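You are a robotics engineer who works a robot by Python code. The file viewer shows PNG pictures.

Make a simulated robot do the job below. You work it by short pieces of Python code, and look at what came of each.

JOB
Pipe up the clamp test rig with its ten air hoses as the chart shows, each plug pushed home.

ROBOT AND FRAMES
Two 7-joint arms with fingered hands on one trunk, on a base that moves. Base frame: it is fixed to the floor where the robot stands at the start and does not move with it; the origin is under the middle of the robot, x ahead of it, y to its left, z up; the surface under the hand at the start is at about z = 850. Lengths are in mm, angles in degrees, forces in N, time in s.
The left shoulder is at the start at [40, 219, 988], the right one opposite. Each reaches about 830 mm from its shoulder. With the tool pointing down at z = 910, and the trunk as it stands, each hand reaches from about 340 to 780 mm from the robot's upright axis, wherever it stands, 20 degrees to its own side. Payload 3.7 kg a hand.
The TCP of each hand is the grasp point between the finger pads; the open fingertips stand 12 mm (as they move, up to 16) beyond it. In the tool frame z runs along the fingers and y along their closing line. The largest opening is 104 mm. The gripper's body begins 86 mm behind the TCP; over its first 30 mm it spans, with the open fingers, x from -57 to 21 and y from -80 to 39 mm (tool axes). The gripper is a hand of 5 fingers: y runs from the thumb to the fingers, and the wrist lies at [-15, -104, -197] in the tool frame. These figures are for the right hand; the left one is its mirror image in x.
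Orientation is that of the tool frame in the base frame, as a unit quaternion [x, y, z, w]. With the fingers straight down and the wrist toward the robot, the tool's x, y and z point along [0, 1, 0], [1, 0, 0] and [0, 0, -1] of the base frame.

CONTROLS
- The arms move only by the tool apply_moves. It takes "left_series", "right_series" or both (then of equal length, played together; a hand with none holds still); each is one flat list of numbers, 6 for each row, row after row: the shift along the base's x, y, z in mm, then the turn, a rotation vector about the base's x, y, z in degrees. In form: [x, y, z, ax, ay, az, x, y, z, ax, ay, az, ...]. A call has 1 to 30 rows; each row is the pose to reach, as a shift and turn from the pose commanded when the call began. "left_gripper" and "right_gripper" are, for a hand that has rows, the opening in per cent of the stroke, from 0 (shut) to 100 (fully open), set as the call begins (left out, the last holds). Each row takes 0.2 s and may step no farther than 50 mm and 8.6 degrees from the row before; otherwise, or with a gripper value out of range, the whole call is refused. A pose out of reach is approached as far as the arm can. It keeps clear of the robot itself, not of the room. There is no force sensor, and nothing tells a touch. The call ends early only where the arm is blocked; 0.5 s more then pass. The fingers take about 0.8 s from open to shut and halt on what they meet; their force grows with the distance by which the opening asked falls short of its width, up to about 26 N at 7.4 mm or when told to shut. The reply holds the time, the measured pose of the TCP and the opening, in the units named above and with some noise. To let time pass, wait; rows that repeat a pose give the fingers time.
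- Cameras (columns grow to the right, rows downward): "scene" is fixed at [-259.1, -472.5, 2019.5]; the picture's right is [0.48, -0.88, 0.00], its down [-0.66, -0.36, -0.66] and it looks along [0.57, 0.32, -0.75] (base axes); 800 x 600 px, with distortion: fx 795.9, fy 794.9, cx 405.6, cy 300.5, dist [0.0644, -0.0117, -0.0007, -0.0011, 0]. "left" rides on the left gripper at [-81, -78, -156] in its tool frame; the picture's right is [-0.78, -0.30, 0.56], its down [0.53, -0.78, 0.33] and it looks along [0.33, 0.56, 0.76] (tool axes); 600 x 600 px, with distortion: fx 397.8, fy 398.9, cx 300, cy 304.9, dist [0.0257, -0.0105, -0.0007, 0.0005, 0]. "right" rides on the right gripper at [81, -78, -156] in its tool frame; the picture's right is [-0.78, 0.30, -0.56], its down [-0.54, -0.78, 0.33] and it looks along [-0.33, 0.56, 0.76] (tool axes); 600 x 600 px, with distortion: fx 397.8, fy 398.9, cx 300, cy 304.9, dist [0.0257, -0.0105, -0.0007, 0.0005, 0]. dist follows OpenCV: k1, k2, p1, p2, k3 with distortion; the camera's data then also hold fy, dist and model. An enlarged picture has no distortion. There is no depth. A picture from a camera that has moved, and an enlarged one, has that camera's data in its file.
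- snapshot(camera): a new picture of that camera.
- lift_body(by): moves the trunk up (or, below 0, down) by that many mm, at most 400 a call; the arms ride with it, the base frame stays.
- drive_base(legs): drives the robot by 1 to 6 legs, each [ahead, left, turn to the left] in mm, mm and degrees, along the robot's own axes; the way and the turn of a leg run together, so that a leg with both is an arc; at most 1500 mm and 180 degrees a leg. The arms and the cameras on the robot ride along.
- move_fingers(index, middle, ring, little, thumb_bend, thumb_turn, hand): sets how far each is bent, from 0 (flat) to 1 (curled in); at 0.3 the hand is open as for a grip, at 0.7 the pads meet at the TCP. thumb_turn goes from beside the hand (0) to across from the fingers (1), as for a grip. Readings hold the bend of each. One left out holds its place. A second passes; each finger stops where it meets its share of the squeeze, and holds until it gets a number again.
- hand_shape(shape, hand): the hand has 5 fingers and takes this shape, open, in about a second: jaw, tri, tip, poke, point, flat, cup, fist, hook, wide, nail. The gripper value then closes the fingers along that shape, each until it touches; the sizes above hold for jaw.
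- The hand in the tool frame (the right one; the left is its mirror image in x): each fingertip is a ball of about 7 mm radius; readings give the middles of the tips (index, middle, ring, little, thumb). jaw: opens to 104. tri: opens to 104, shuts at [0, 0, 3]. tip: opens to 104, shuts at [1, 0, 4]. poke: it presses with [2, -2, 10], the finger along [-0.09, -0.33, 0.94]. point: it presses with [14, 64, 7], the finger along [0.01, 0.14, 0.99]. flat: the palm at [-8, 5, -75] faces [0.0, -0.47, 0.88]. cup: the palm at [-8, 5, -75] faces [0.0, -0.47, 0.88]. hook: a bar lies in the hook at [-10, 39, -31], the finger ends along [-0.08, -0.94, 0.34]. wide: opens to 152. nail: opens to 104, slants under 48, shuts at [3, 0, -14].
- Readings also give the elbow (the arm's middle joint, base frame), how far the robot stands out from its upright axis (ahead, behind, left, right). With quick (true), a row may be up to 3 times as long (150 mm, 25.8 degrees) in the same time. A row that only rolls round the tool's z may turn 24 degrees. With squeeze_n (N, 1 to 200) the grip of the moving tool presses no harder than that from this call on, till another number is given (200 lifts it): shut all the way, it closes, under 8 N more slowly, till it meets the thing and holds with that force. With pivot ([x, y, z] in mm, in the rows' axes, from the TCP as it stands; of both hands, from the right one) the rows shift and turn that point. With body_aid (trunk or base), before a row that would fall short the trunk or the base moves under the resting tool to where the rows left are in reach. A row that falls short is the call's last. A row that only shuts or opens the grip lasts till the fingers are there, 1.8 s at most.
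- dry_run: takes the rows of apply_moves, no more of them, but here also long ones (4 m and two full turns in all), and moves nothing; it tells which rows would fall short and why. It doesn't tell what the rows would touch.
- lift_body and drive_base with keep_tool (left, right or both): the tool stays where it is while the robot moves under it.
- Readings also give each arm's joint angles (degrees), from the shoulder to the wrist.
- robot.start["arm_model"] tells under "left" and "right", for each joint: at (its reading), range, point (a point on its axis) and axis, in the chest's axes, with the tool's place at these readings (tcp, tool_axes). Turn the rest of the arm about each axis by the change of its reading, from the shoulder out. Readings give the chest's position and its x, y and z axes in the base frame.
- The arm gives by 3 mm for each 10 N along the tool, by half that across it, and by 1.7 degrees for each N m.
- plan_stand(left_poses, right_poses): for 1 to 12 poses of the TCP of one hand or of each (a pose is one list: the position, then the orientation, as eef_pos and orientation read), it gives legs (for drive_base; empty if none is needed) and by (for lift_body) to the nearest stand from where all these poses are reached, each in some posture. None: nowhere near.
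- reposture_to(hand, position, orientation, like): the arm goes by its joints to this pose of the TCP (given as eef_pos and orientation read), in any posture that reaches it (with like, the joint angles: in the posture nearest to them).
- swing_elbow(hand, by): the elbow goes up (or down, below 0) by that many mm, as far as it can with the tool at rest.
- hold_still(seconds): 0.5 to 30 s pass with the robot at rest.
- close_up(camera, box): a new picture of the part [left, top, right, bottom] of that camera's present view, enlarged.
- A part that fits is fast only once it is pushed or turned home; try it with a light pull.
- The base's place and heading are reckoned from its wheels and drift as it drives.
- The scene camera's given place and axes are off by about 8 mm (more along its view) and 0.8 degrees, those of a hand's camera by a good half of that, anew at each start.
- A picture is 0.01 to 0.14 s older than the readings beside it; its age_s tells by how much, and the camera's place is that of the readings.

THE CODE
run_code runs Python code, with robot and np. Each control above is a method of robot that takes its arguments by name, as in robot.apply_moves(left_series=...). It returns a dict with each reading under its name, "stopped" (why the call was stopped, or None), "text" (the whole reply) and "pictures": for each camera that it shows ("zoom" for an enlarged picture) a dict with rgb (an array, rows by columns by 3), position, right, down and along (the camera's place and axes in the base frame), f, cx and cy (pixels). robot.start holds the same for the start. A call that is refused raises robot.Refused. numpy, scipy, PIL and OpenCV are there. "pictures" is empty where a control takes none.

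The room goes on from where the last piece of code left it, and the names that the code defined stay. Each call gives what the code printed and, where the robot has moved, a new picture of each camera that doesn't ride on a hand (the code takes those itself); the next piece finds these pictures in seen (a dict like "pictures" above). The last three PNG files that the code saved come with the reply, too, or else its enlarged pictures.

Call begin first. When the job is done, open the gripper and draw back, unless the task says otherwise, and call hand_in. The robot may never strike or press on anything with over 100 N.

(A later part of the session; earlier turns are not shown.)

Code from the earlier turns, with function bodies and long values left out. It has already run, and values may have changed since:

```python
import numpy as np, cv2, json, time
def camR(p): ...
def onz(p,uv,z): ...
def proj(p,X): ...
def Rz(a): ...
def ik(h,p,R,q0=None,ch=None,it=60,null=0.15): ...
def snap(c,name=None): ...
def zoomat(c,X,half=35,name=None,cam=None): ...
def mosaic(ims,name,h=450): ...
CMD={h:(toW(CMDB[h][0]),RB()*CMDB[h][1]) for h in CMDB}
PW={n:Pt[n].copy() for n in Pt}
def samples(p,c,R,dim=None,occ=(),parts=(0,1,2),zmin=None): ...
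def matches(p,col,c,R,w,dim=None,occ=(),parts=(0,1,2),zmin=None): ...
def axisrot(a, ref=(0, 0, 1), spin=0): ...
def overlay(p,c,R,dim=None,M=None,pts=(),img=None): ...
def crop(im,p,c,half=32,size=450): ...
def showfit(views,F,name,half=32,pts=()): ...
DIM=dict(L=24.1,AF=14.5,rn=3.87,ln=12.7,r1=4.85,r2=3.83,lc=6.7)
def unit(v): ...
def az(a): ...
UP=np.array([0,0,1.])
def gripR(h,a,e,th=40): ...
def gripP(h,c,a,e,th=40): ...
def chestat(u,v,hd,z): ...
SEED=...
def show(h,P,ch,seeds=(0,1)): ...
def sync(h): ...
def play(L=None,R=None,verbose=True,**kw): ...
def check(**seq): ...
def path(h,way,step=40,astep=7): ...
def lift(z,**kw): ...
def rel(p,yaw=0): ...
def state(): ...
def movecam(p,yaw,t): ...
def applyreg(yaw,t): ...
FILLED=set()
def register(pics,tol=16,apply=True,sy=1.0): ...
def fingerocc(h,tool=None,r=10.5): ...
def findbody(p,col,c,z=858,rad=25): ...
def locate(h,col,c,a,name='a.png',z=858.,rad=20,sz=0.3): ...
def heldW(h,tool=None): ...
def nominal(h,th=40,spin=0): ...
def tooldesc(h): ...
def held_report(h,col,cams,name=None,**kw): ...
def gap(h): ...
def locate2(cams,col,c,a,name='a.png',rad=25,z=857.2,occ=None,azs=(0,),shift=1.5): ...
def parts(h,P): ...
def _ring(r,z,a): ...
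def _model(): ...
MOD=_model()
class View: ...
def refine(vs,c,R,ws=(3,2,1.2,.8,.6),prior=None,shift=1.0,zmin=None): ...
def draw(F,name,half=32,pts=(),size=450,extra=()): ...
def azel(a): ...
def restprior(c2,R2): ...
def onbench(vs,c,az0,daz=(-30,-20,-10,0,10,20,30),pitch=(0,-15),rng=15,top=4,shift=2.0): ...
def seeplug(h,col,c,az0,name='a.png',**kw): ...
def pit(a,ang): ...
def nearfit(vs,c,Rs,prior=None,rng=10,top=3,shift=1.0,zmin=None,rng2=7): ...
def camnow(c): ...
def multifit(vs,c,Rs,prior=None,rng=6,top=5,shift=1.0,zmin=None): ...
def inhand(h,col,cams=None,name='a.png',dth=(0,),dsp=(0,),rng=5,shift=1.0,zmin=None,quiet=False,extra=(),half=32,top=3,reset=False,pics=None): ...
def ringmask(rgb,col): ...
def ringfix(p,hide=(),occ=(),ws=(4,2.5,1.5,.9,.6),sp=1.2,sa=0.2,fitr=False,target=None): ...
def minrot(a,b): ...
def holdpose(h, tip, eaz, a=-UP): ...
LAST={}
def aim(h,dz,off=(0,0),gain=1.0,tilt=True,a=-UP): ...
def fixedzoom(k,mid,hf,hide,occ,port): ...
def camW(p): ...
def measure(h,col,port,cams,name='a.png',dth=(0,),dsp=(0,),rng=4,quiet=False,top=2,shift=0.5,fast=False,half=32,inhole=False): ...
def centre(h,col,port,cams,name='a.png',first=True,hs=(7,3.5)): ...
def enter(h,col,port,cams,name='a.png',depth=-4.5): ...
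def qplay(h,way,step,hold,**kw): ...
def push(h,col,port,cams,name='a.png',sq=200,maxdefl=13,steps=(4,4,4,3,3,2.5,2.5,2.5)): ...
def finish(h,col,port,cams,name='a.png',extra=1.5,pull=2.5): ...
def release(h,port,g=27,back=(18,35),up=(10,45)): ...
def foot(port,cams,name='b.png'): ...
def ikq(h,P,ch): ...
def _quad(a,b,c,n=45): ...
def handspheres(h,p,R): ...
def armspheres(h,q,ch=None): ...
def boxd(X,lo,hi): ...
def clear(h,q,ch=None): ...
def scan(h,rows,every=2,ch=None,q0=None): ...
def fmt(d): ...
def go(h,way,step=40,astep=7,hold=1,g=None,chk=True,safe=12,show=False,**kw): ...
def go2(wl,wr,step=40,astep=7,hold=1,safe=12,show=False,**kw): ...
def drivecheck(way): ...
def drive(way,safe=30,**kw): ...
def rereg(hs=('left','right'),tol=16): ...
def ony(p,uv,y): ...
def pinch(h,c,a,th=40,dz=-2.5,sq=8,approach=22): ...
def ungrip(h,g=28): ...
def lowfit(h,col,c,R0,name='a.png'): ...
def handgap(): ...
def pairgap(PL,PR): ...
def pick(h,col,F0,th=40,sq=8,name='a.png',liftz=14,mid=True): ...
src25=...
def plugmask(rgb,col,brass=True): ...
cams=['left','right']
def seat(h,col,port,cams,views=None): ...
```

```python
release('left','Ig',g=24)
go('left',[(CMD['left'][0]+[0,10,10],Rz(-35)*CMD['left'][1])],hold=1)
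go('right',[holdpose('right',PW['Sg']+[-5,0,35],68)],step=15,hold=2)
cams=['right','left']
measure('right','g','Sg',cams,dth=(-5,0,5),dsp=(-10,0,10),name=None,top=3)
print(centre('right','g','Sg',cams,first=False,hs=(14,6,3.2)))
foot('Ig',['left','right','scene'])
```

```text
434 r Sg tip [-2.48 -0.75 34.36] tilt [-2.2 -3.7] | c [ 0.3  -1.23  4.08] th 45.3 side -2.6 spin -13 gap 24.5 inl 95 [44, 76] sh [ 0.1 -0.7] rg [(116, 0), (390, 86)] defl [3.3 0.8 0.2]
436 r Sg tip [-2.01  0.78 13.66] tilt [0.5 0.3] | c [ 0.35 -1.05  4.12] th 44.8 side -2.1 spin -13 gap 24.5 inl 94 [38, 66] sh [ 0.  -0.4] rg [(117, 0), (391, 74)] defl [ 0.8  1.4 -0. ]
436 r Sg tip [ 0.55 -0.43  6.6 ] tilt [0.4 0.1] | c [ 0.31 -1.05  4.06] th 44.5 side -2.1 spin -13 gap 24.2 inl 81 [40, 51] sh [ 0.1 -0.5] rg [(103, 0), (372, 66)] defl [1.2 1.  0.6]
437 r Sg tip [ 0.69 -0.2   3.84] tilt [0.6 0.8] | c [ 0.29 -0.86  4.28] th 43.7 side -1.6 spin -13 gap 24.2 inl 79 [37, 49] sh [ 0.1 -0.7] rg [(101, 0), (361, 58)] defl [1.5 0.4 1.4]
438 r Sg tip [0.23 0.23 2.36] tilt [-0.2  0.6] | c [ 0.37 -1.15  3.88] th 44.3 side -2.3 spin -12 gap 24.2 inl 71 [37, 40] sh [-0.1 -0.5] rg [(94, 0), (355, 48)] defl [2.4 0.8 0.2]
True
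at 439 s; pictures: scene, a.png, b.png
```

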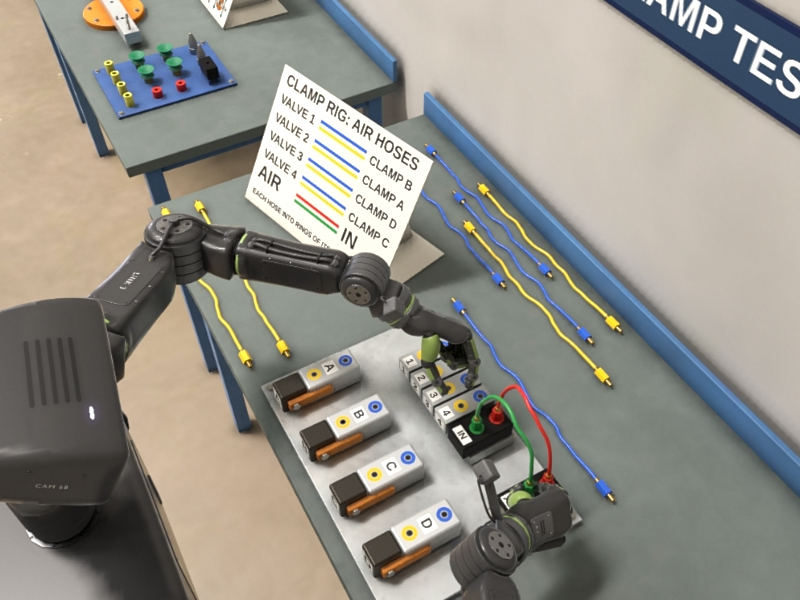

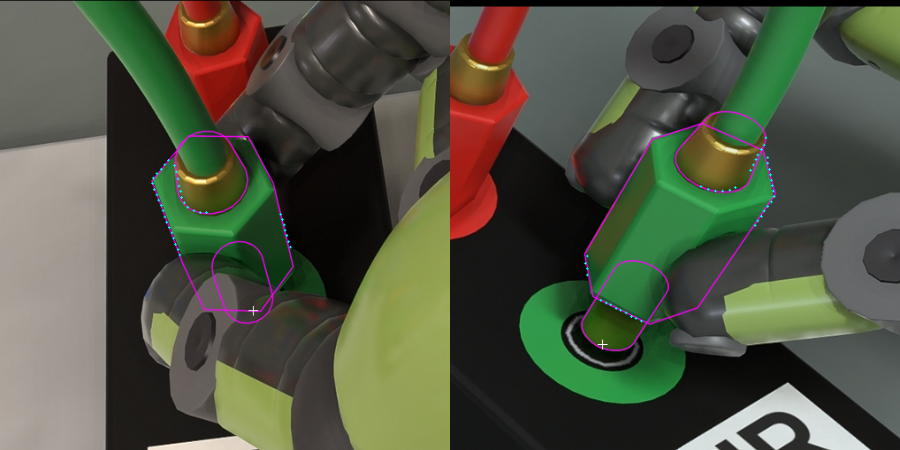

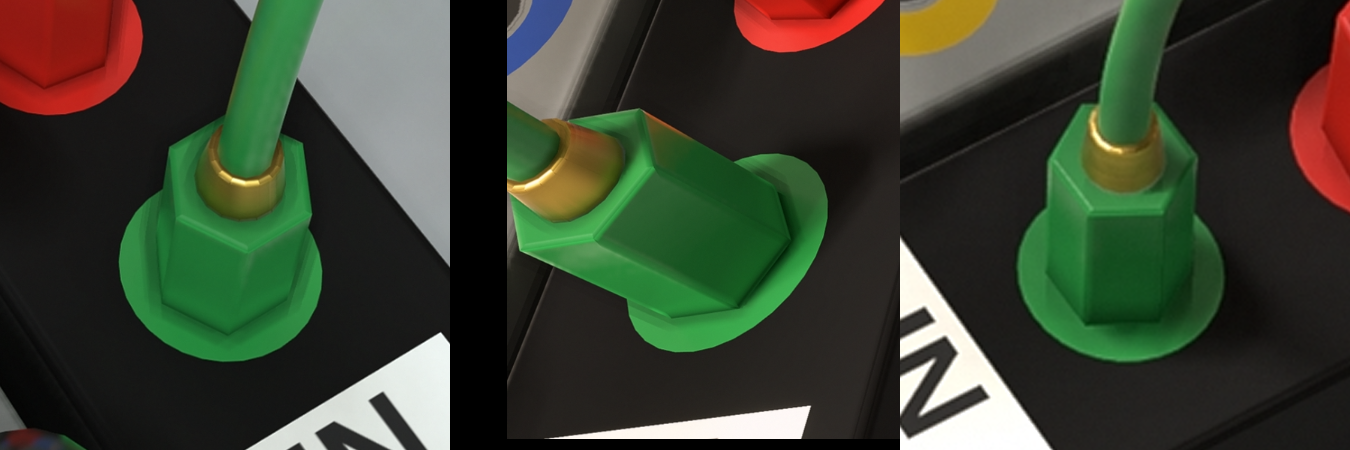

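```python
src26=r'''
from scipy.optimize import minimize
def edgemodel(c,R,o):
    M=R.as_matrix(); B=c+MOD[0]@M.T; top,bot=B[:6],B[6:]; E=[]
    vis=[]
    for i in range(6):
        j=(i+1)%6; n=unit((top[i]+top[j])/2-top.mean(0)); vis.append(n@(o-(top[i]+bot[j])/2)>0)
    t=np.linspace(0.12,0.88,7)[:,None]; t2=np.linspace(0.08,0.92,12)[:,None]
    for i in range(6):
        j=(i+1)%6
        E.append((top[i]+t*(top[j]-top[i]),top[j]-top[i],1.0))
        if vis[i]: E.append((bot[i]+t*(bot[j]-bot[i]),bot[j]-bot[i],1.5))
        if vis[i] or vis[i-1]: E.append((top[i]+t2*(bot[i]-top[i]),bot[i]-top[i],0.7))
    P=np.concatenate([e[0] for e in E]); T=np.concatenate([np.repeat(unit(e[1])[None],len(e[0]),0) for e in E]); w=np.concatenate([np.full(len(e[0]),e[2]) for e in E])
    an=np.linspace(0,2*np.pi,24,endpoint=False); U=np.c_[np.cos(an),np.sin(an),0*an]@M.T; ok=U@(o-c)>0
    P=np.r_[P,(top.mean(0)+U*DIM['r1'])[ok]]; T=np.r_[T,np.cross(M[:,2],U)[ok]]; w=np.r_[w,np.ones(ok.sum())]
    return P,T,w
def seated(port,cams,name=None,occh=()):
    X=PW[port]; ps=[]; FILLED.add(port)
    for k in cams:
        cam=camnow(k); u=proj(cam,X+[0,0,12]); W,H=(800,600) if k=='scene' else (600,600)
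        if not(25<u[0]<W-25 and 25<u[1]<H-25): continue
        q,inf=fixedzoom(k,X+[0,0,10],30,[],[o for h in occh for o in fingerocc(h,r=11)],port)
        if inf['nt']<8: continue
        sc=q['f']/((X-q['position'])@q['along']); im=np.log(q['rgb'].astype(np.float32)+12); G=[]
        for sg in (0.45,0.18):
            b=cv2.GaussianBlur(im,(0,0),max(0.8,sg*sc)); k_=max(0.8,sg*sc)/8; G.append((cv2.Sobel(b,cv2.CV_32F,1,0)*k_,cv2.Sobel(b,cv2.CV_32F,0,1)*k_))
        ps.append((q,camR(q),G,k))
    if not ps: print(port,'not seen'); return None
    def pos(x):
        a=unit([x[2]/57.3,x[3]/57.3,-1]); return X+[x[4],x[5],x[0]]-a*12.05,axisrot(a,ref=[1,0,0],spin=x[1])
    def score(x,lv):
        c,R=pos(x); s=0
        for q,C,G,k in ps:
            P,T,w=edgemodel(c,R,q['position']); Y=(P-q['position'])@C; u=Y[:,:2]/Y[:,2:]*q['f']+[q['cx'],q['cy']]; Y2=Y+T@C*0.2; t=Y2[:,:2]/Y2[:,2:]-Y[:,:2]/Y[:,2:]; t/=np.linalg.norm(t,axis=1)[:,None]
            mx,my=u[:,0:1].astype(np.float32),u[:,1:2].astype(np.float32)
            gx=cv2.remap(G[lv][0],mx,my,cv2.INTER_LINEAR)[:,0]; gy=cv2.remap(G[lv][1],mx,my,cv2.INTER_LINEAR)[:,0]
            g=np.linalg.norm(gx*t[:,1:2]-gy*t[:,0:1],axis=1); s+=(w*np.tanh(g/0.12)).sum()/w.sum()
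        return s/len(ps)-0.0006*(x[2]**2+x[3]**2)-0.08*(x[4]**2+x[5]**2)
    grid=sorted(((score([dz,sp,0,0,0,0],0),dz,sp) for dz in np.arange(-0.5,5.1,0.75) for sp in range(0,60,6)),reverse=True); best=None
    for s0,dz,sp in grid[:2]:
        x=np.array([dz,sp,0,0,0,0.])
        for lv in (0,1):
            so=minimize(lambda x:-score(x,lv),x,method='Nelder-Mead',options=dict(initial_simplex=np.r_[[x],x+np.diag([.5,3,1.5,1.5,.2,.2])],maxfev=160)); x=so.x
        if best is None or so.fun<best[0]: best=(so.fun,x)
    x=best[1]; c,R=pos(x); ims=[]
    print(port,'gap under body %.2f mm'%x[0],'tilt',np.round(x[2:4],1),'score %.2f'%-best[0],[p[3] for p in ps])
    for q,C,G,k in ps:
        im=q['rgb'].copy()
        for u in proj(q,edgemodel(c,R,q['position'])[0]): cv2.circle(im,(int(round(u[0])),int(round(u[1]))),1,(255,0,255),-1)
        ims.append(crop(im,q,X+[0,0,11],24,360))
    if name: mosaic(ims,name,360)
    return x[0],ims
'''
exec(src26)
ok=seat('right','g','Sg',cams)
seated('Ig',['left','scene'],'c.png'); seated('Ir',['left','scene']);
```

```text
440 r Sg tip [ 0.02  0.26 -2.7 ] tilt [-0.6  2.8] | c [ 1.04 -0.52  4.34] th 42.6 side -3.6 spin -11 gap 24.0 inl 76 [38, 44] sh [ 0.3 -0.6] rg [(83, 0), (332, 43)] defl [ 1.7 -0.4  1.8]
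entered True
442 r Sg tip [-0.04  0.14 -5.3 ] tilt [-0.8  1.2] | c [ 1.33 -0.1   3.44] th 44.1 side -3.3 spin -13 gap 22.0 inl 71 [33, 50] sh [ 0.4 -0.4] rg [(86, 0), (309, 24)] defl [1.6 0.4 2.4]
442 r Sg tip [-0.08  0.06 -6.34] tilt [-1.  0.] | c [ 1.52 -0.04  3.16] th 45.4 side -3.2 spin -14 gap 22.0 inl 72 [33, 50] sh [ 0.2 -0.6] rg [(76, 0), (308, 25)] defl [ 2.2 -0.1  5. ]
443 r Sg tip [-0.18 -0.06 -7.57] tilt [-1.8 -1.5] | c [1.89 0.08 3.08] th 47.3 side -3.6 spin -16 gap 22.0 inl 65 [33, 47] sh [ 0.2 -0.6] rg [(71, 0), (296, 21)] defl [ 2.9 -0.5  7.4]
444 r Sg tip [ -0.34   0.01 -11.88] tilt [-2.   0.3] | c [1.68 0.32 3.98] th 45.7 side -4.3 spin -13 gap 21.9 inl 57 [35, 31] sh [ 0.2 -0.6] rg [(76, 0), (303, 15)] defl [ 3.1 -1.6  6.9]
pushed True
445 r Sg tip [ -0.22   0.1  -12.03] tilt [-1.4  0.7] | c [1.87 0.13 3.65] th 45.2 side -4.0 spin -12 gap 21.9 inl 58 [33, 30] sh [ 0.  -0.6] rg [(73, 0), (307, 13)] defl [ 3.1 -1.7  7.9]
446 r Sg tip [ -0.07   0.12 -11.93] tilt [-0.4  0.9] | c [0.42 0.16 4.78] th 44.2 side -2.5 spin -13 gap 23.3 inl 53 [32, 25] sh [ 0.1 -0.4] rg [(81, 5), (298, 15)] defl [ 2.1  0.9 -1. ]
   depth pressed -12.03 pulled -11.93
home True
Ig gap under body 0.49 mm tilt [ 2.7 -2.5] score 0.67 ['left', 'scene']
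Ir gap under body -0.34 mm tilt [0.  0.5] score 0.78 ['left', 'scene']
at 447 s; pictures: scene, a.png, b.png, c.png
```

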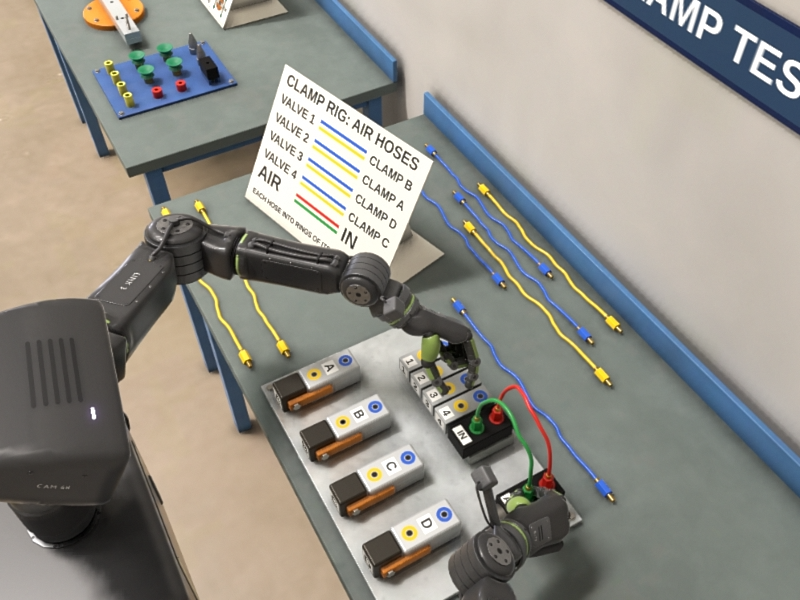

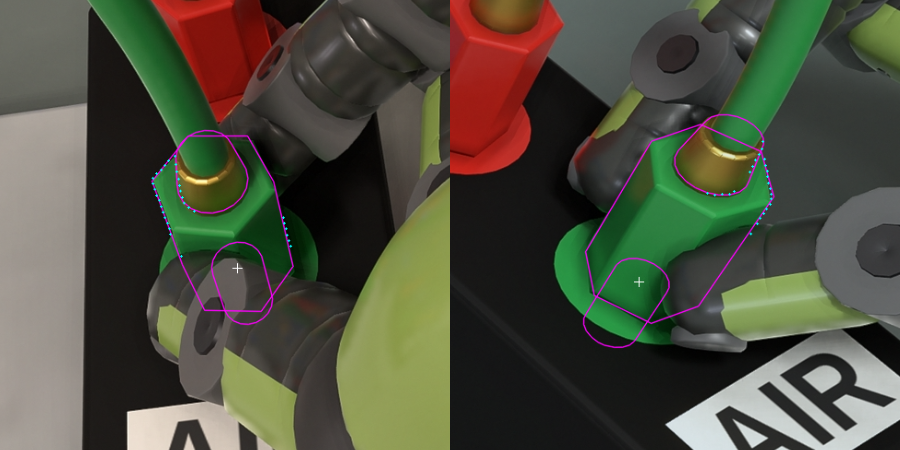

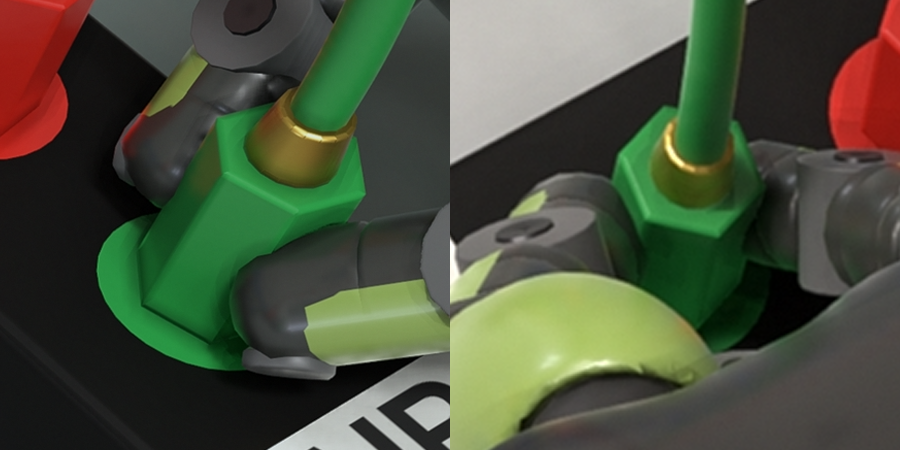

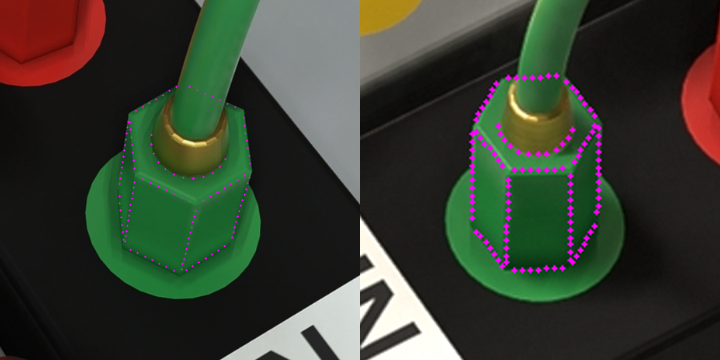

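```python
def lastpress(h,col,port,cams,d=5.5):
    R=CMD[h][1]; y=unit(R.apply([0,1,0])*[1,1,0]); e=unit(R.apply([0,0,1])*[1,1,0]); e=unit(e-y*(e@y)); F=LAST[h]
    lat=np.r_[(PW[port]-F['c'])[:2],0]; lat*=min(1,1.2/(np.linalg.norm(lat)+1e-6))
    p0=CMD[h][0]+lat; v=-UP+0.15*e-0.2*y
    qplay(h,[(p0+v*d,None)],3,2); F=measure(h,col,port,cams,name=None,inhole=True)
    lat=np.r_[(PW[port]-F['c'])[:2],0]; lat*=min(1,1.2/(np.linalg.norm(lat)+1e-6))
    qplay(h,[(p0+v*d+lat,None),(p0+lat+v*1.5,None)],3,1)
lastpress('right','g','Sg',cams)
release('right','Sg',g=24)
seated('Sg',['left','right','scene'],'a.png'); seated('Sr',['left','right','scene'],'b.png'); seated('Ig',['left','right','scene']); seated('Ir',['left','right','scene']);
```

```text
448 r Sg tip [ -0.11   0.35 -12.54] tilt [-0.6  2.1] | c [0.98 0.26 5.22] th 43.3 side -3.7 spin -6 gap 21.5 inl 38 [19, 24] sh [-0.1 -0.4] rg [(75, 0), (297, 12)] defl [ 2.6 -1.4  6.3]
Sg gap under body -0.07 mm tilt [-0.1  1. ] score 0.72 ['left', 'right', 'scene']
Sr gap under body -0.11 mm tilt [ 1.3 -1.4] score 0.74 ['left', 'right', 'scene']
Ig gap under body 0.10 mm tilt [ 1.2 -1.4] score 0.66 ['left', 'scene']
Ir gap under body -0.17 mm tilt [0.1 0.7] score 0.78 ['left', 'right', 'scene']
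at 452 s; pictures: scene, a.png, b.png
```

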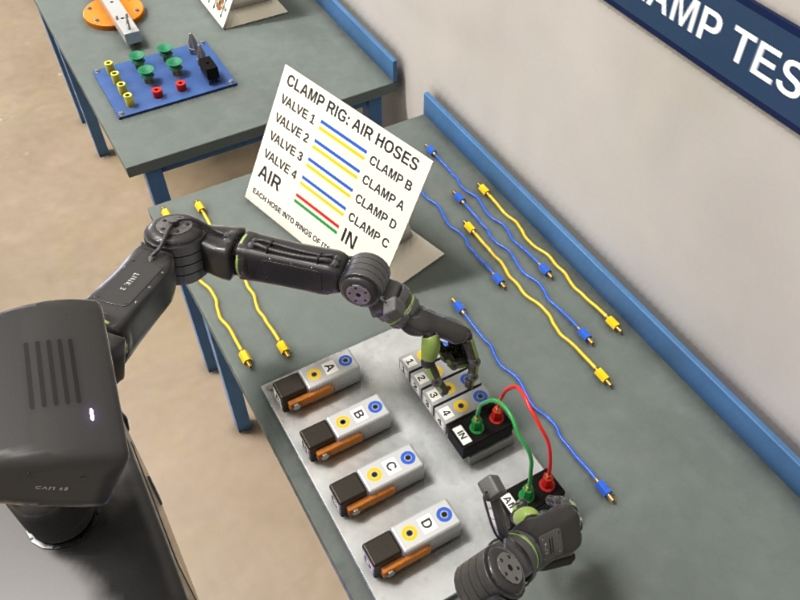

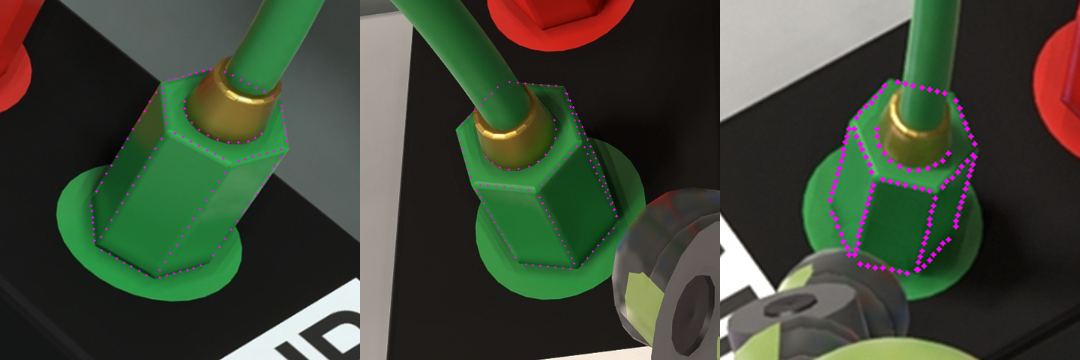

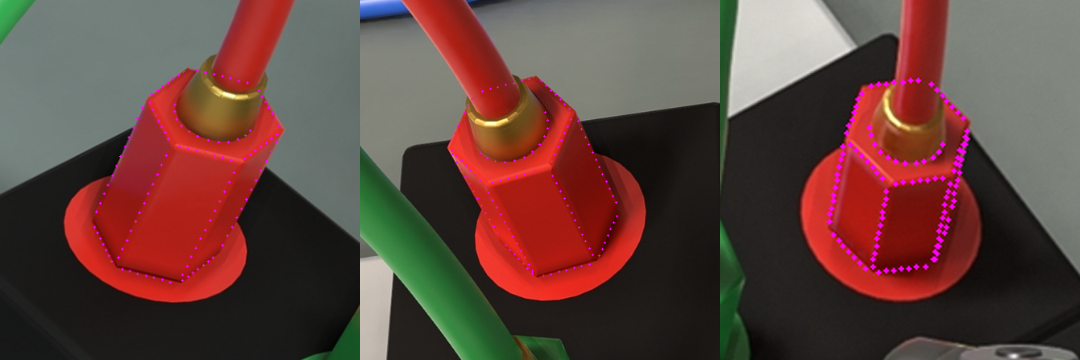

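```python
def park():
    return go2([(CMD['left'][0]*[1,1,0]+[0,30,max(1130,CMD['left'][0][2])],None),rel([380,200,1240],-25)],[(CMD['right'][0]*[1,1,0]+[0,-30,max(1130,CMD['right'][0][2])],None),rel([420,-200,1210],35)],show=True)
print(park())
for st in [(100,100,0,1190),(110,70,0,1190),(110,70,0,1160),(120,60,0,1190)]:
    ch=chestat(*st); print(st)
    for nm,h,P in [('rpick','right',gripP('right',[742,20,857],az(-90),-UP,40)),('rhold','right',gripP('right',[665,-225,870],az(-100),-UP,40)),('lpick','left',gripP('left',[722,205,857],az(85),-UP,40)),('lpre','left',gripP('left',[722,205,932],az(85),-UP,40))]:
        q,e,m=ik(h,*P,q0=SEED[h][0],ch=ch); print('  ',nm,ikq(h,P,ch),fmt(clear(h,q,ch)))
```

```text
left chart 259 rig 99 top 191 wall 389 plugs 80
right chart 555 rig 90 top 168 wall 228 plugs 70
True
(100, 100, 0, 1190)
   rpick [  76  -16 -120   29 -134   78 -132] e0 m7 el[ 433  -14 1111] chart 191 rig 80 top 29 wall 108 plugs 80
   rhold [  90   27 -126   84 -139   87 -113] e0 m21 el[ 434 -250 1179] chart 397 rig 64 top 42 wall 177 plugs 58
   lpick [ 69   0 -94  56  17 -90  44] e0 m23 el[ 441  300 1078] chart 105 rig 60 top 29 wall 132 plugs 64
   lpre [  81    3 -100   65   30  -95   45] e0 m20 el[ 458  315 1139] chart 113 rig 89 top 104 wall 132 plugs 89
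(110, 70, 0, 1190)
   rpick [  74  -22 -120   21 -134   78 -134] e0 m1 el[ 427  -12 1102] chart 191 rig 78 top 29 wall 108 plugs 75
   rhold [  91   23 -127   85 -136   90 -110] e0 m20 el[ 452 -261 1182] chart 397 rig 64 top 42 wall 177 plugs 58
   lpick [ 70   7 -96  65  18 -91  46] e0 m24 el[ 452  306 1082] chart 95 rig 60 top 29 wall 132 plugs 64
   lpre [  83    9 -102   73   31  -95   47] e0 m20 el[ 468  319 1147] chart 108 rig 89 top 104 wall 132 plugs 89
(110, 70, 0, 1160)
   rpick [  80  -19 -119   31 -132   83 -133] e0 m4 el[ 443  -31 1099] chart 191 rig 79 top 29 wall 108 plugs 71
   rhold [  95   25 -126   88 -134   91 -111] e0 m21 el[ 449 -267 1173] chart 397 rig 64 top 42 wall 177 plugs 58
   lpick [ 75   8 -99  68  23 -93  47] e0 m22 el[ 460  313 1077] chart 84 rig 60 top 29 wall 132 plugs 64
   lpre [  88    9 -104   75   35  -96   47] e0 m19 el[ 470  321 1143] chart 103 rig 89 top 104 wall 132 plugs 89
(120, 60, 0, 1190)
   rpick [  75  -22 -120   24 -134   81 -132] e0 m1 el[ 438  -23 1105] chart 191 rig 80 top 29 wall 108 plugs 75
   rhold [  91   23 -127   87 -136   91 -108] e0 m20 el[ 464 -266 1184] chart 397 rig 64 top 42 wall 177 plugs 58
   lpick [ 71   9 -98  69  19 -93  48] e0 m22 el[ 462  311 1085] chart 87 rig 60 top 29 wall 132 plugs 64
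   lpre [  84   11 -103   77   32  -96   49] e0 m19 el[ 477  322 1152] chart 102 rig 89 top 104 wall 132 plugs 89
at 456 s; pictures: scene
```

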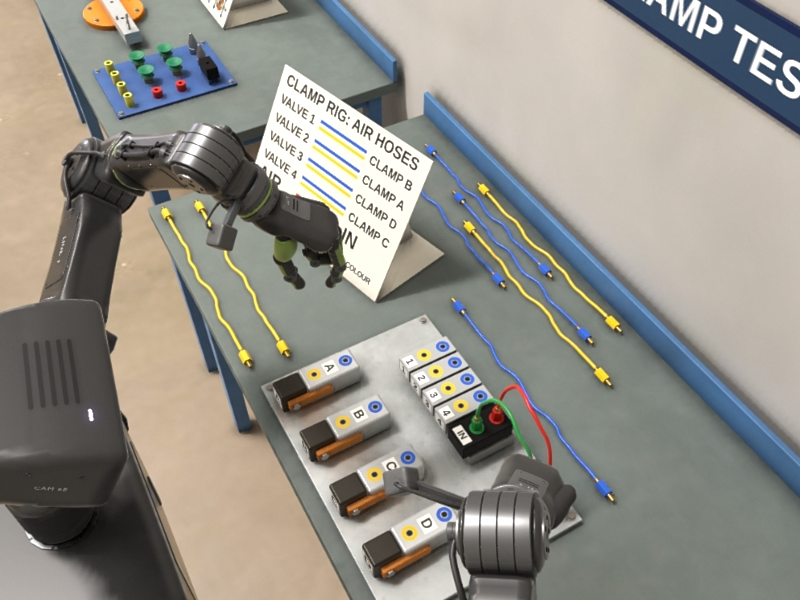

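```python
r=drive([(-108,175,0),(108,175,0)])
print(go('right',[gripP('right',[640,20,1160],az(-90),-UP,95)],g=28,show=True))
rereg()
c=np.array([742,20,857.2])
print(go('right',[gripP('right',c+[-10,0,170],az(-90),-UP,60),gripP('right',c+[0,0,75],az(-90),-UP,40)],show=True,hold=3))
FY=seeplug('right','y',c,-90,daz=(-10,0,10),pitch=(0,)); state()
z=FY['vs'][0].p['rgb']; hsv=cv2.cvtColor(z,cv2.COLOR_RGB2HSV); mosaic([z,np.dstack([np.clip((hsv[...,0].astype(int)-12)*14,0,255)]*3).astype(np.uint8),np.dstack([hsv[...,1]]*3)],'b.png')
```

```text
drive chart 169 rig 257 top 303 wall 231 plugs 260
stand [110.12 166.22  -0.39]
right chart 378 rig 259 top 304 wall 210 plugs 236
True
too few rings [{'1b': array([579.25, 289.8 ])}, {}]
right chart 187 rig 94 top 104 wall 108 plugs 154
True
plug [736.23  16.49 857.69] az,el [-90.7   -0.44] spin -6 inl 66 [79] sh []
   rel GP [ -7.78  -2.24 -76.16] meas-cmd [ 2.02 -1.27  1.65]
stand [110.06 166.3   -0.49] chest z 1198.8000000000002
left [ 493.5   369.85 1236.7 ] cmd [ 494.05  368.71 1238.4 ] q [115.1  60.5 -67.9 118.6 100.5 -91.9  38.2] open 27.0 elbow [ 307.45  653.35 1280.1 ]
right [743.22  21.77 936.9 ] cmd [742.    22.83 934.58] q [  92.1    1.4 -121.8   60.9 -129.6   84.3 -125.7] open 27.8 elbow [ 467.92  -40.6  1202.8 ]
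at 465 s; pictures: scene, a.png, b.png
```

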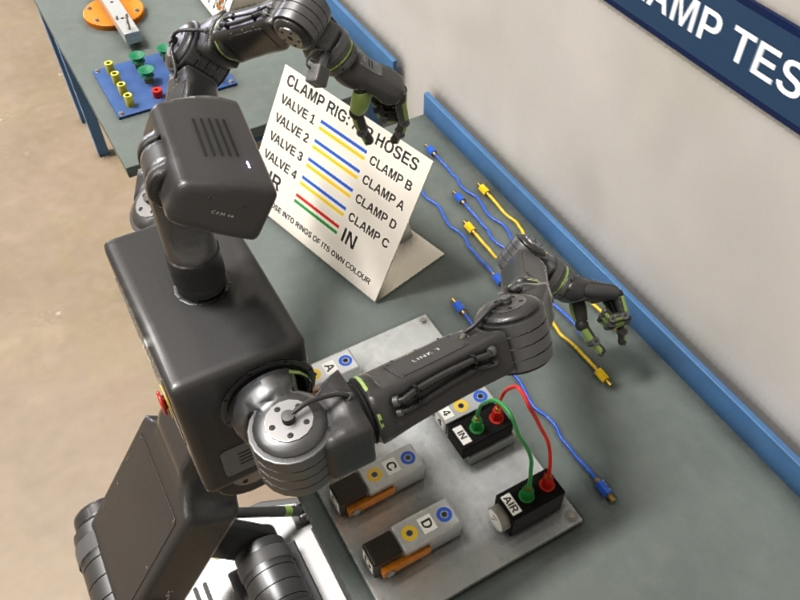

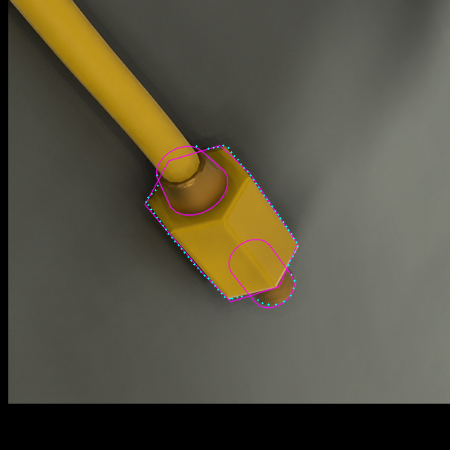

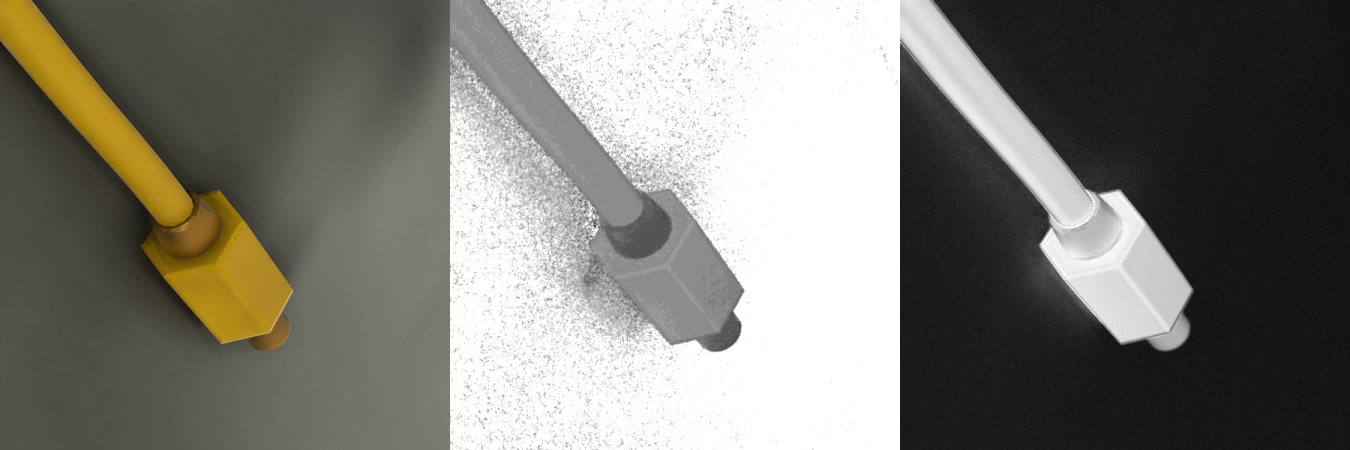

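```python
ok=pick('right','y',FY,th=39); print(ok)
if ok:
    qplay('right',[(None,None)],3,1,right_gripper=0,squeeze_n=13)
    print(go('right',[gripP('right',[725,-50,872],az(-100),-UP,39),gripP('right',[690,-135,872],az(-105),-UP,39)],step=15,show=True))
    F=inhand('right','y',dth=(-4,0,4),dsp=(-10,0,10),name='b.png')
    r=drive([(108,75,0)],safe=5)
    print(gap('right'))
```

```text
bias [-1.   -0.12  2.6 ] moved [0.82 0.58 0.43] [-89.78  -0.44] inl 61 [67]
  dz -1.5 plug-tips: up 0.2 across 0.1 along -1.3 defl [ 1.35 -1.01  1.48] inl 57 [64]
  gap 26.1 -> 26.7
471 right c [ 0.22 -0.54  3.68] th 40.1 side -0.3 spin -25 off e -0.9 al -0.2 gap 26.7 | tilt [ -1.21 -57.28] inl 34 [35] sh []
True
right chart 200 rig 84 top 38 wall 113 plugs 78
True
476 right c [1.72 0.31 2.75] th 41.1 side 5.9 spin -15 off e 0.4 al -1.1 gap 25.9 | tilt [ -9.35 -56.48] inl 29 [33] sh []
drive chart 172 rig 90 top 44 wall 143 plugs 82
stand [106.88  84.26  -0.49]
25.714003966710436
at 478 s; pictures: scene, a.png, b.png
```

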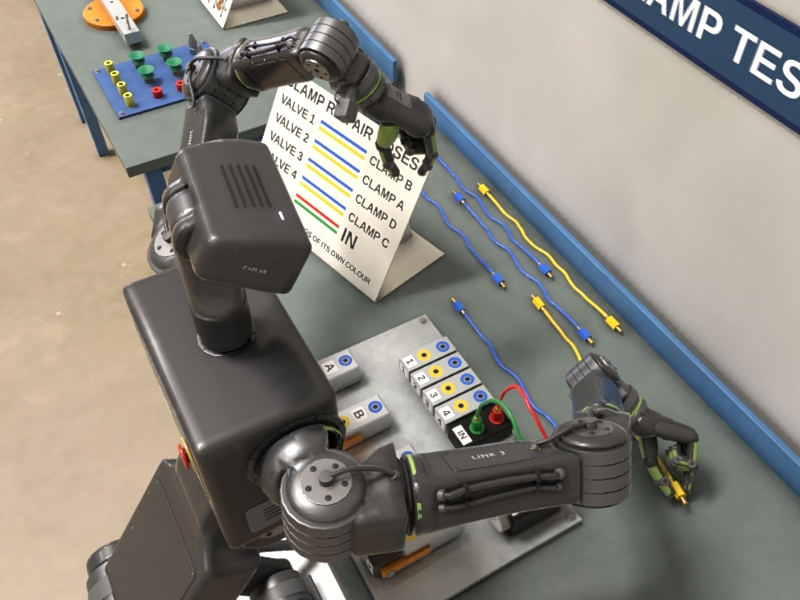

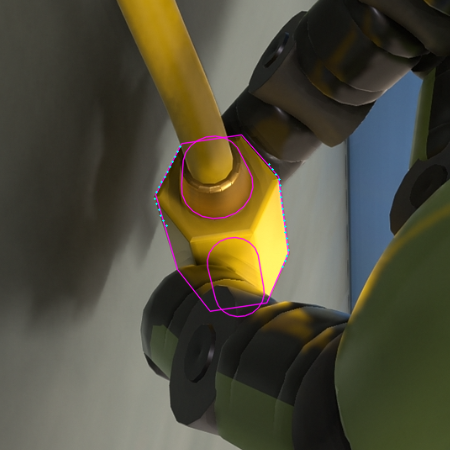

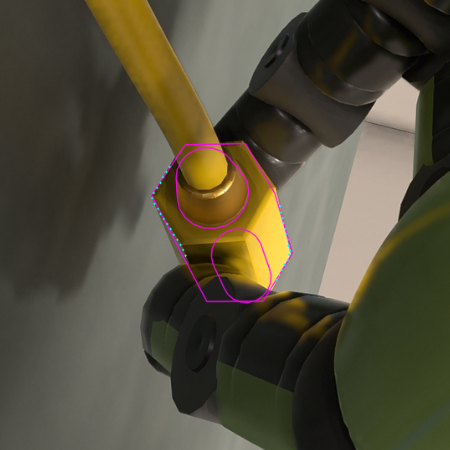

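```python
Sn=snap('scene'); X=onz(Sn,(537,302),857.2); print(X)
print(go('left',[gripP('left',[620,280,1200],az(88),-UP,80),gripP('left',X+[-10,0,170],az(88),-UP,55),gripP('left',X+[0,0,75],az(88),-UP,40)],g=27,show=True,hold=3))
FLy=seeplug('left','y',X,88,rng=20); print(handgap())
def huef(rgb):
    return cv2.cvtColor(cv2.GaussianBlur(np.asarray(rgb).astype(np.float32)/255,(0,0),1.5),cv2.COLOR_RGB2HSV)
ims=[]
for p in (F['vs'][0].p,FLy['vs'][0].p,zoomat('scene',[265,355,857],30)):
    hs=huef(p['rgb']); m=plugmask(p['rgb'],'y'); m=m[0]|m[1]; print(np.percentile(hs[...,0][m],[2,10,25,50,75,90]))
    g=np.clip((hs[...,0]-30)*10,0,255)*m; ims.append(np.dstack([g]*3).astype(np.uint8))
mosaic(ims,'b.png')
```

```text
[744.63 218.24 857.2 ]
left chart 135 rig 93 top 104 wall 107 plugs 121
True
plug [740.42 206.9  857.63] az,el [85.76 -0.94] spin 1 inl 71 [74] sh []
   rel GP [ -3.79 -10.38 -74.12] meas-cmd [-0.41 -0.95 -0.44]
15.09742395776604
[36.33 39.29 42.01 43.85 44.84 46.27]
[40.68 43.03 48.16 49.54 50.21 50.56]
Traceback (most recent call last):
  File "code86", line 9, in <module>
    hs=huef(p['rgb']); m=plugmask(p['rgb'],'y'); m=m[0]|m[1]; print(np.percentile(hs[...,0][m],[2,10,25,50,75,90]))
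                                                                    ~~~~~~~~~~~~~^^^^^^^^^^^^^^^^^^^^^^^^^^^^^^^^^
IndexError: index -1 is out of bounds for axis 0 with size 0
at 481 s; pictures: scene, a.png
```

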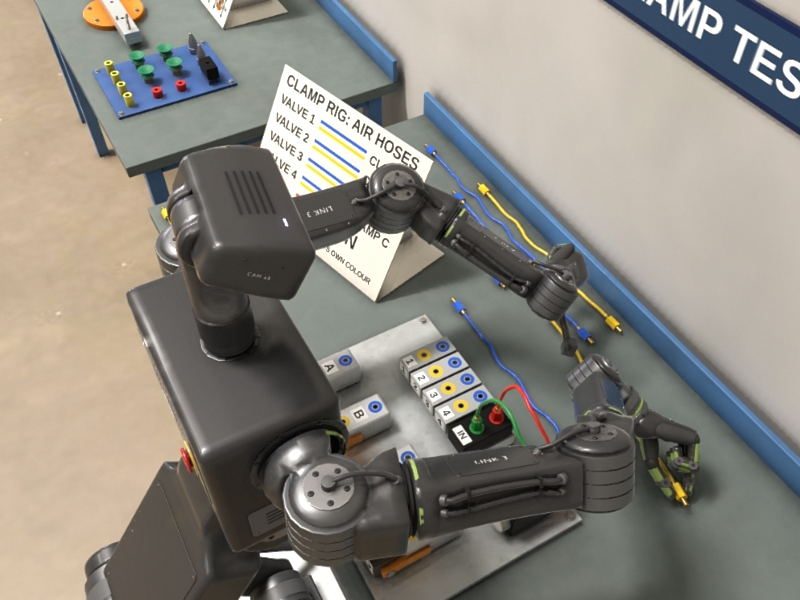

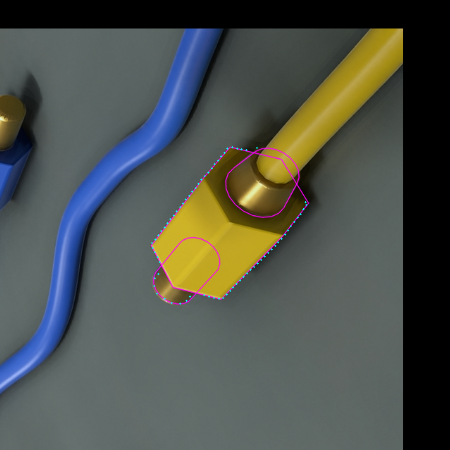

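```python
mosaic(ims,'b.png')
go('left',[(CMD['left'][0]+[0,10,40],None)],hold=0)
r=drive([(107,-55,0)],safe=5); print(gap('right'))
Sn=snap('scene'); 
FLy=seeplug('left','y',[732,75,857],88,rng=25); print(handgap())
PL=gripP('left',FLy['c'],FLy['a'],-UP,39); print(pairgap(PL,CMD['right']),fmt(clear('left',ik('left',*PL,it=25,null=0.03)[0])))
snap('left','c.png')
```

```text
drive chart 134 rig 87 top 45 wall 105 plugs 79
stand [106.42 -55.64  -0.79]
25.714003966710436
plug [742.7   63.6  857.58] az,el [86.67  0.73] spin -3 inl 86 [97] sh []
   rel GP [  -5.73  -19.04 -115.91] meas-cmd [ 1.28 -2.27  0.47]
29.169082953271513
9.260570827485324 chart 245 rig 78 top 24 wall 110 plugs 67
at 484 s; pictures: scene, b.png, a.png, c.png
```

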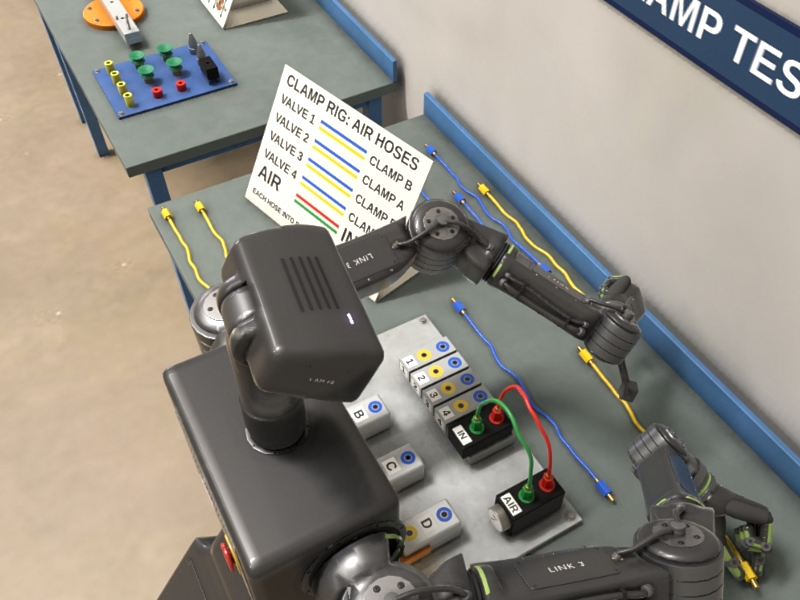

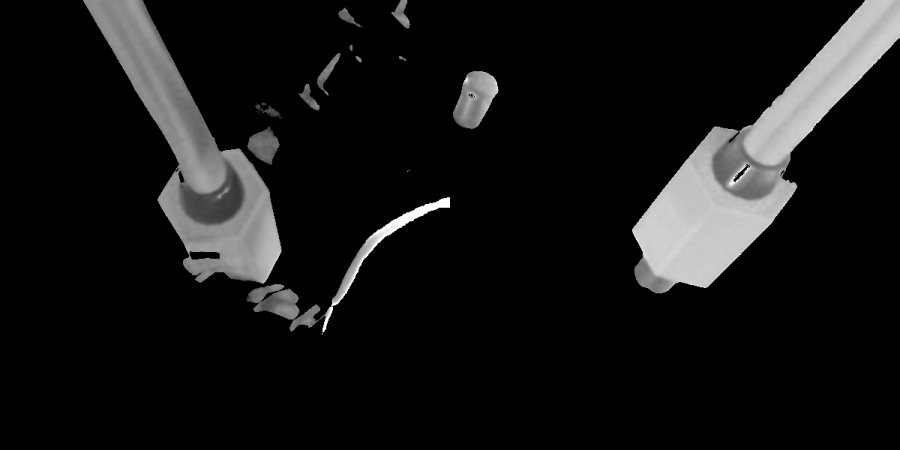

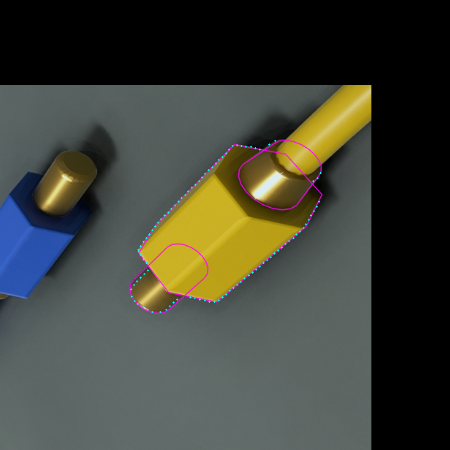

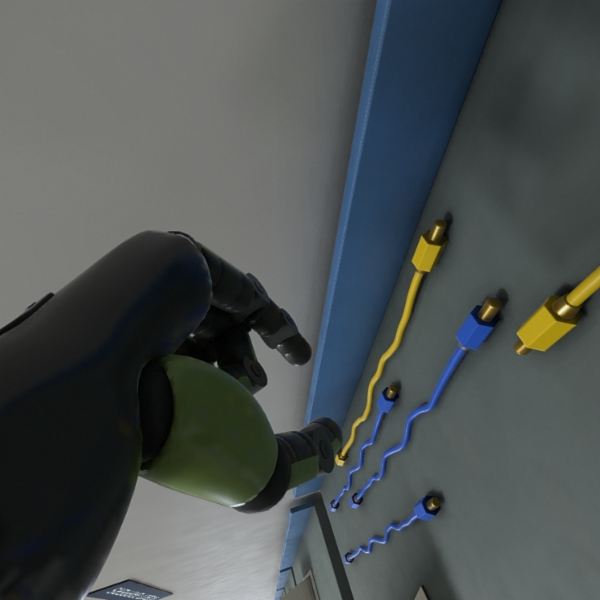

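```python
src27=r'''
_pm0=globals().get('_pm0',plugmask)
def plugmask(rgb,col,brass=True):
    m,br=_pm0(rgb,col)
    if col!='y': return m,br
    un=m|br; hs=cv2.cvtColor(cv2.GaussianBlur(np.asarray(rgb).astype(np.float32)/255,(0,0),1.5),cv2.COLOR_RGB2HSV)
    k=un&(hs[...,1]>0.6)&(hs[...,2]>0.2)&(hs[...,2]<0.93)
    if k.sum()<50: return m,br
    h0=np.median(hs[...,0][k]); b=un&(hs[...,0]<h0-3.3)
    b=cv2.morphologyEx(b.astype(np.uint8),cv2.MORPH_OPEN,np.ones((3,3)))>0
    return un&~b,b
_vinit=globals().get('_vinit',View.__init__)
def _vi(s,p,col,occ=()):
    if col!='y': return _vinit(s,p,col,occ)
    _vinit(s,p,'b',occ); m,br=plugmask(p['rgb'],'y'); s.col='Y'
    br=cv2.morphologyEx(br.astype(np.uint8),cv2.MORPH_CLOSE,np.ones((7,7)))
    s.mb=cv2.GaussianBlur((m&(br==0)).astype(np.float32),(0,0),1.0); s.mn=cv2.GaussianBlur(br.astype(np.float32),(0,0),1.0)
View.__init__=_vi
'''
exec(src27)
P,R=CMD['right']; aR=heldW('right')[1].apply([0,0,1]); cR=heldW('right',CMD['right'])[0]
go('right',[gripP('right',cR+[0,-3,5],*pit(az(-103),10),39)],hold=1)
go('left',[gripP('left',FLy['c']+[0,0,65],FLy['a'],-UP,39)],hold=2)
FLy=seeplug('left','y',FLy['c'],87,daz=(-10,0,10),name='b.png')
PL=gripP('left',FLy['c'],FLy['a'],-UP,39); print(pairgap(PL,CMD['right']))
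ok=pick('left','y',FLy,th=39); print(ok)
F=inhand('right','y',dth=(-4,0,4,8),dsp=(-10,0,10),name='c.png',reset=True)
```

```text
plug [742.72  63.9  857.52] az,el [86.07 -0.45] spin 2 inl 104 [109] sh []
   rel GP [  0.98   1.06 -64.33] meas-cmd [-0.95 -0.76 -0.74]
30.22817889211649
  bias [-0.63 -1.53 -0.72] moved [-0.89  0.16  0.33] [85.89 -0.65] inl 87 [97]
  dz -1.5 plug-tips: up -1.3 across -0.6 along -3.3 defl [1.47 3.2  1.96] inl 83 [96]
  dz -3.0 plug-tips: up -1.2 across -0.9 along -3.6 defl [1.63 3.13 3.39] inl 73 [81]
  gap 27.7 -> 27.7
496 left c [-2.51  0.19  2.41] th 42.0 side 6.6 spin 20 off e -0.2 al -2.3 gap 27.7 | tilt [10.18 56.32] inl 49 [53] sh []
True
496 right c [ 1.62 -1.02  3.24] th 47.4 side 0.5 spin -14 off e 0.9 al -1.5 gap 26.6 | tilt [-12.26 -55.95] inl 55 [56] sh []
at 496 s; pictures: scene, b.png, a.png, c.png
```

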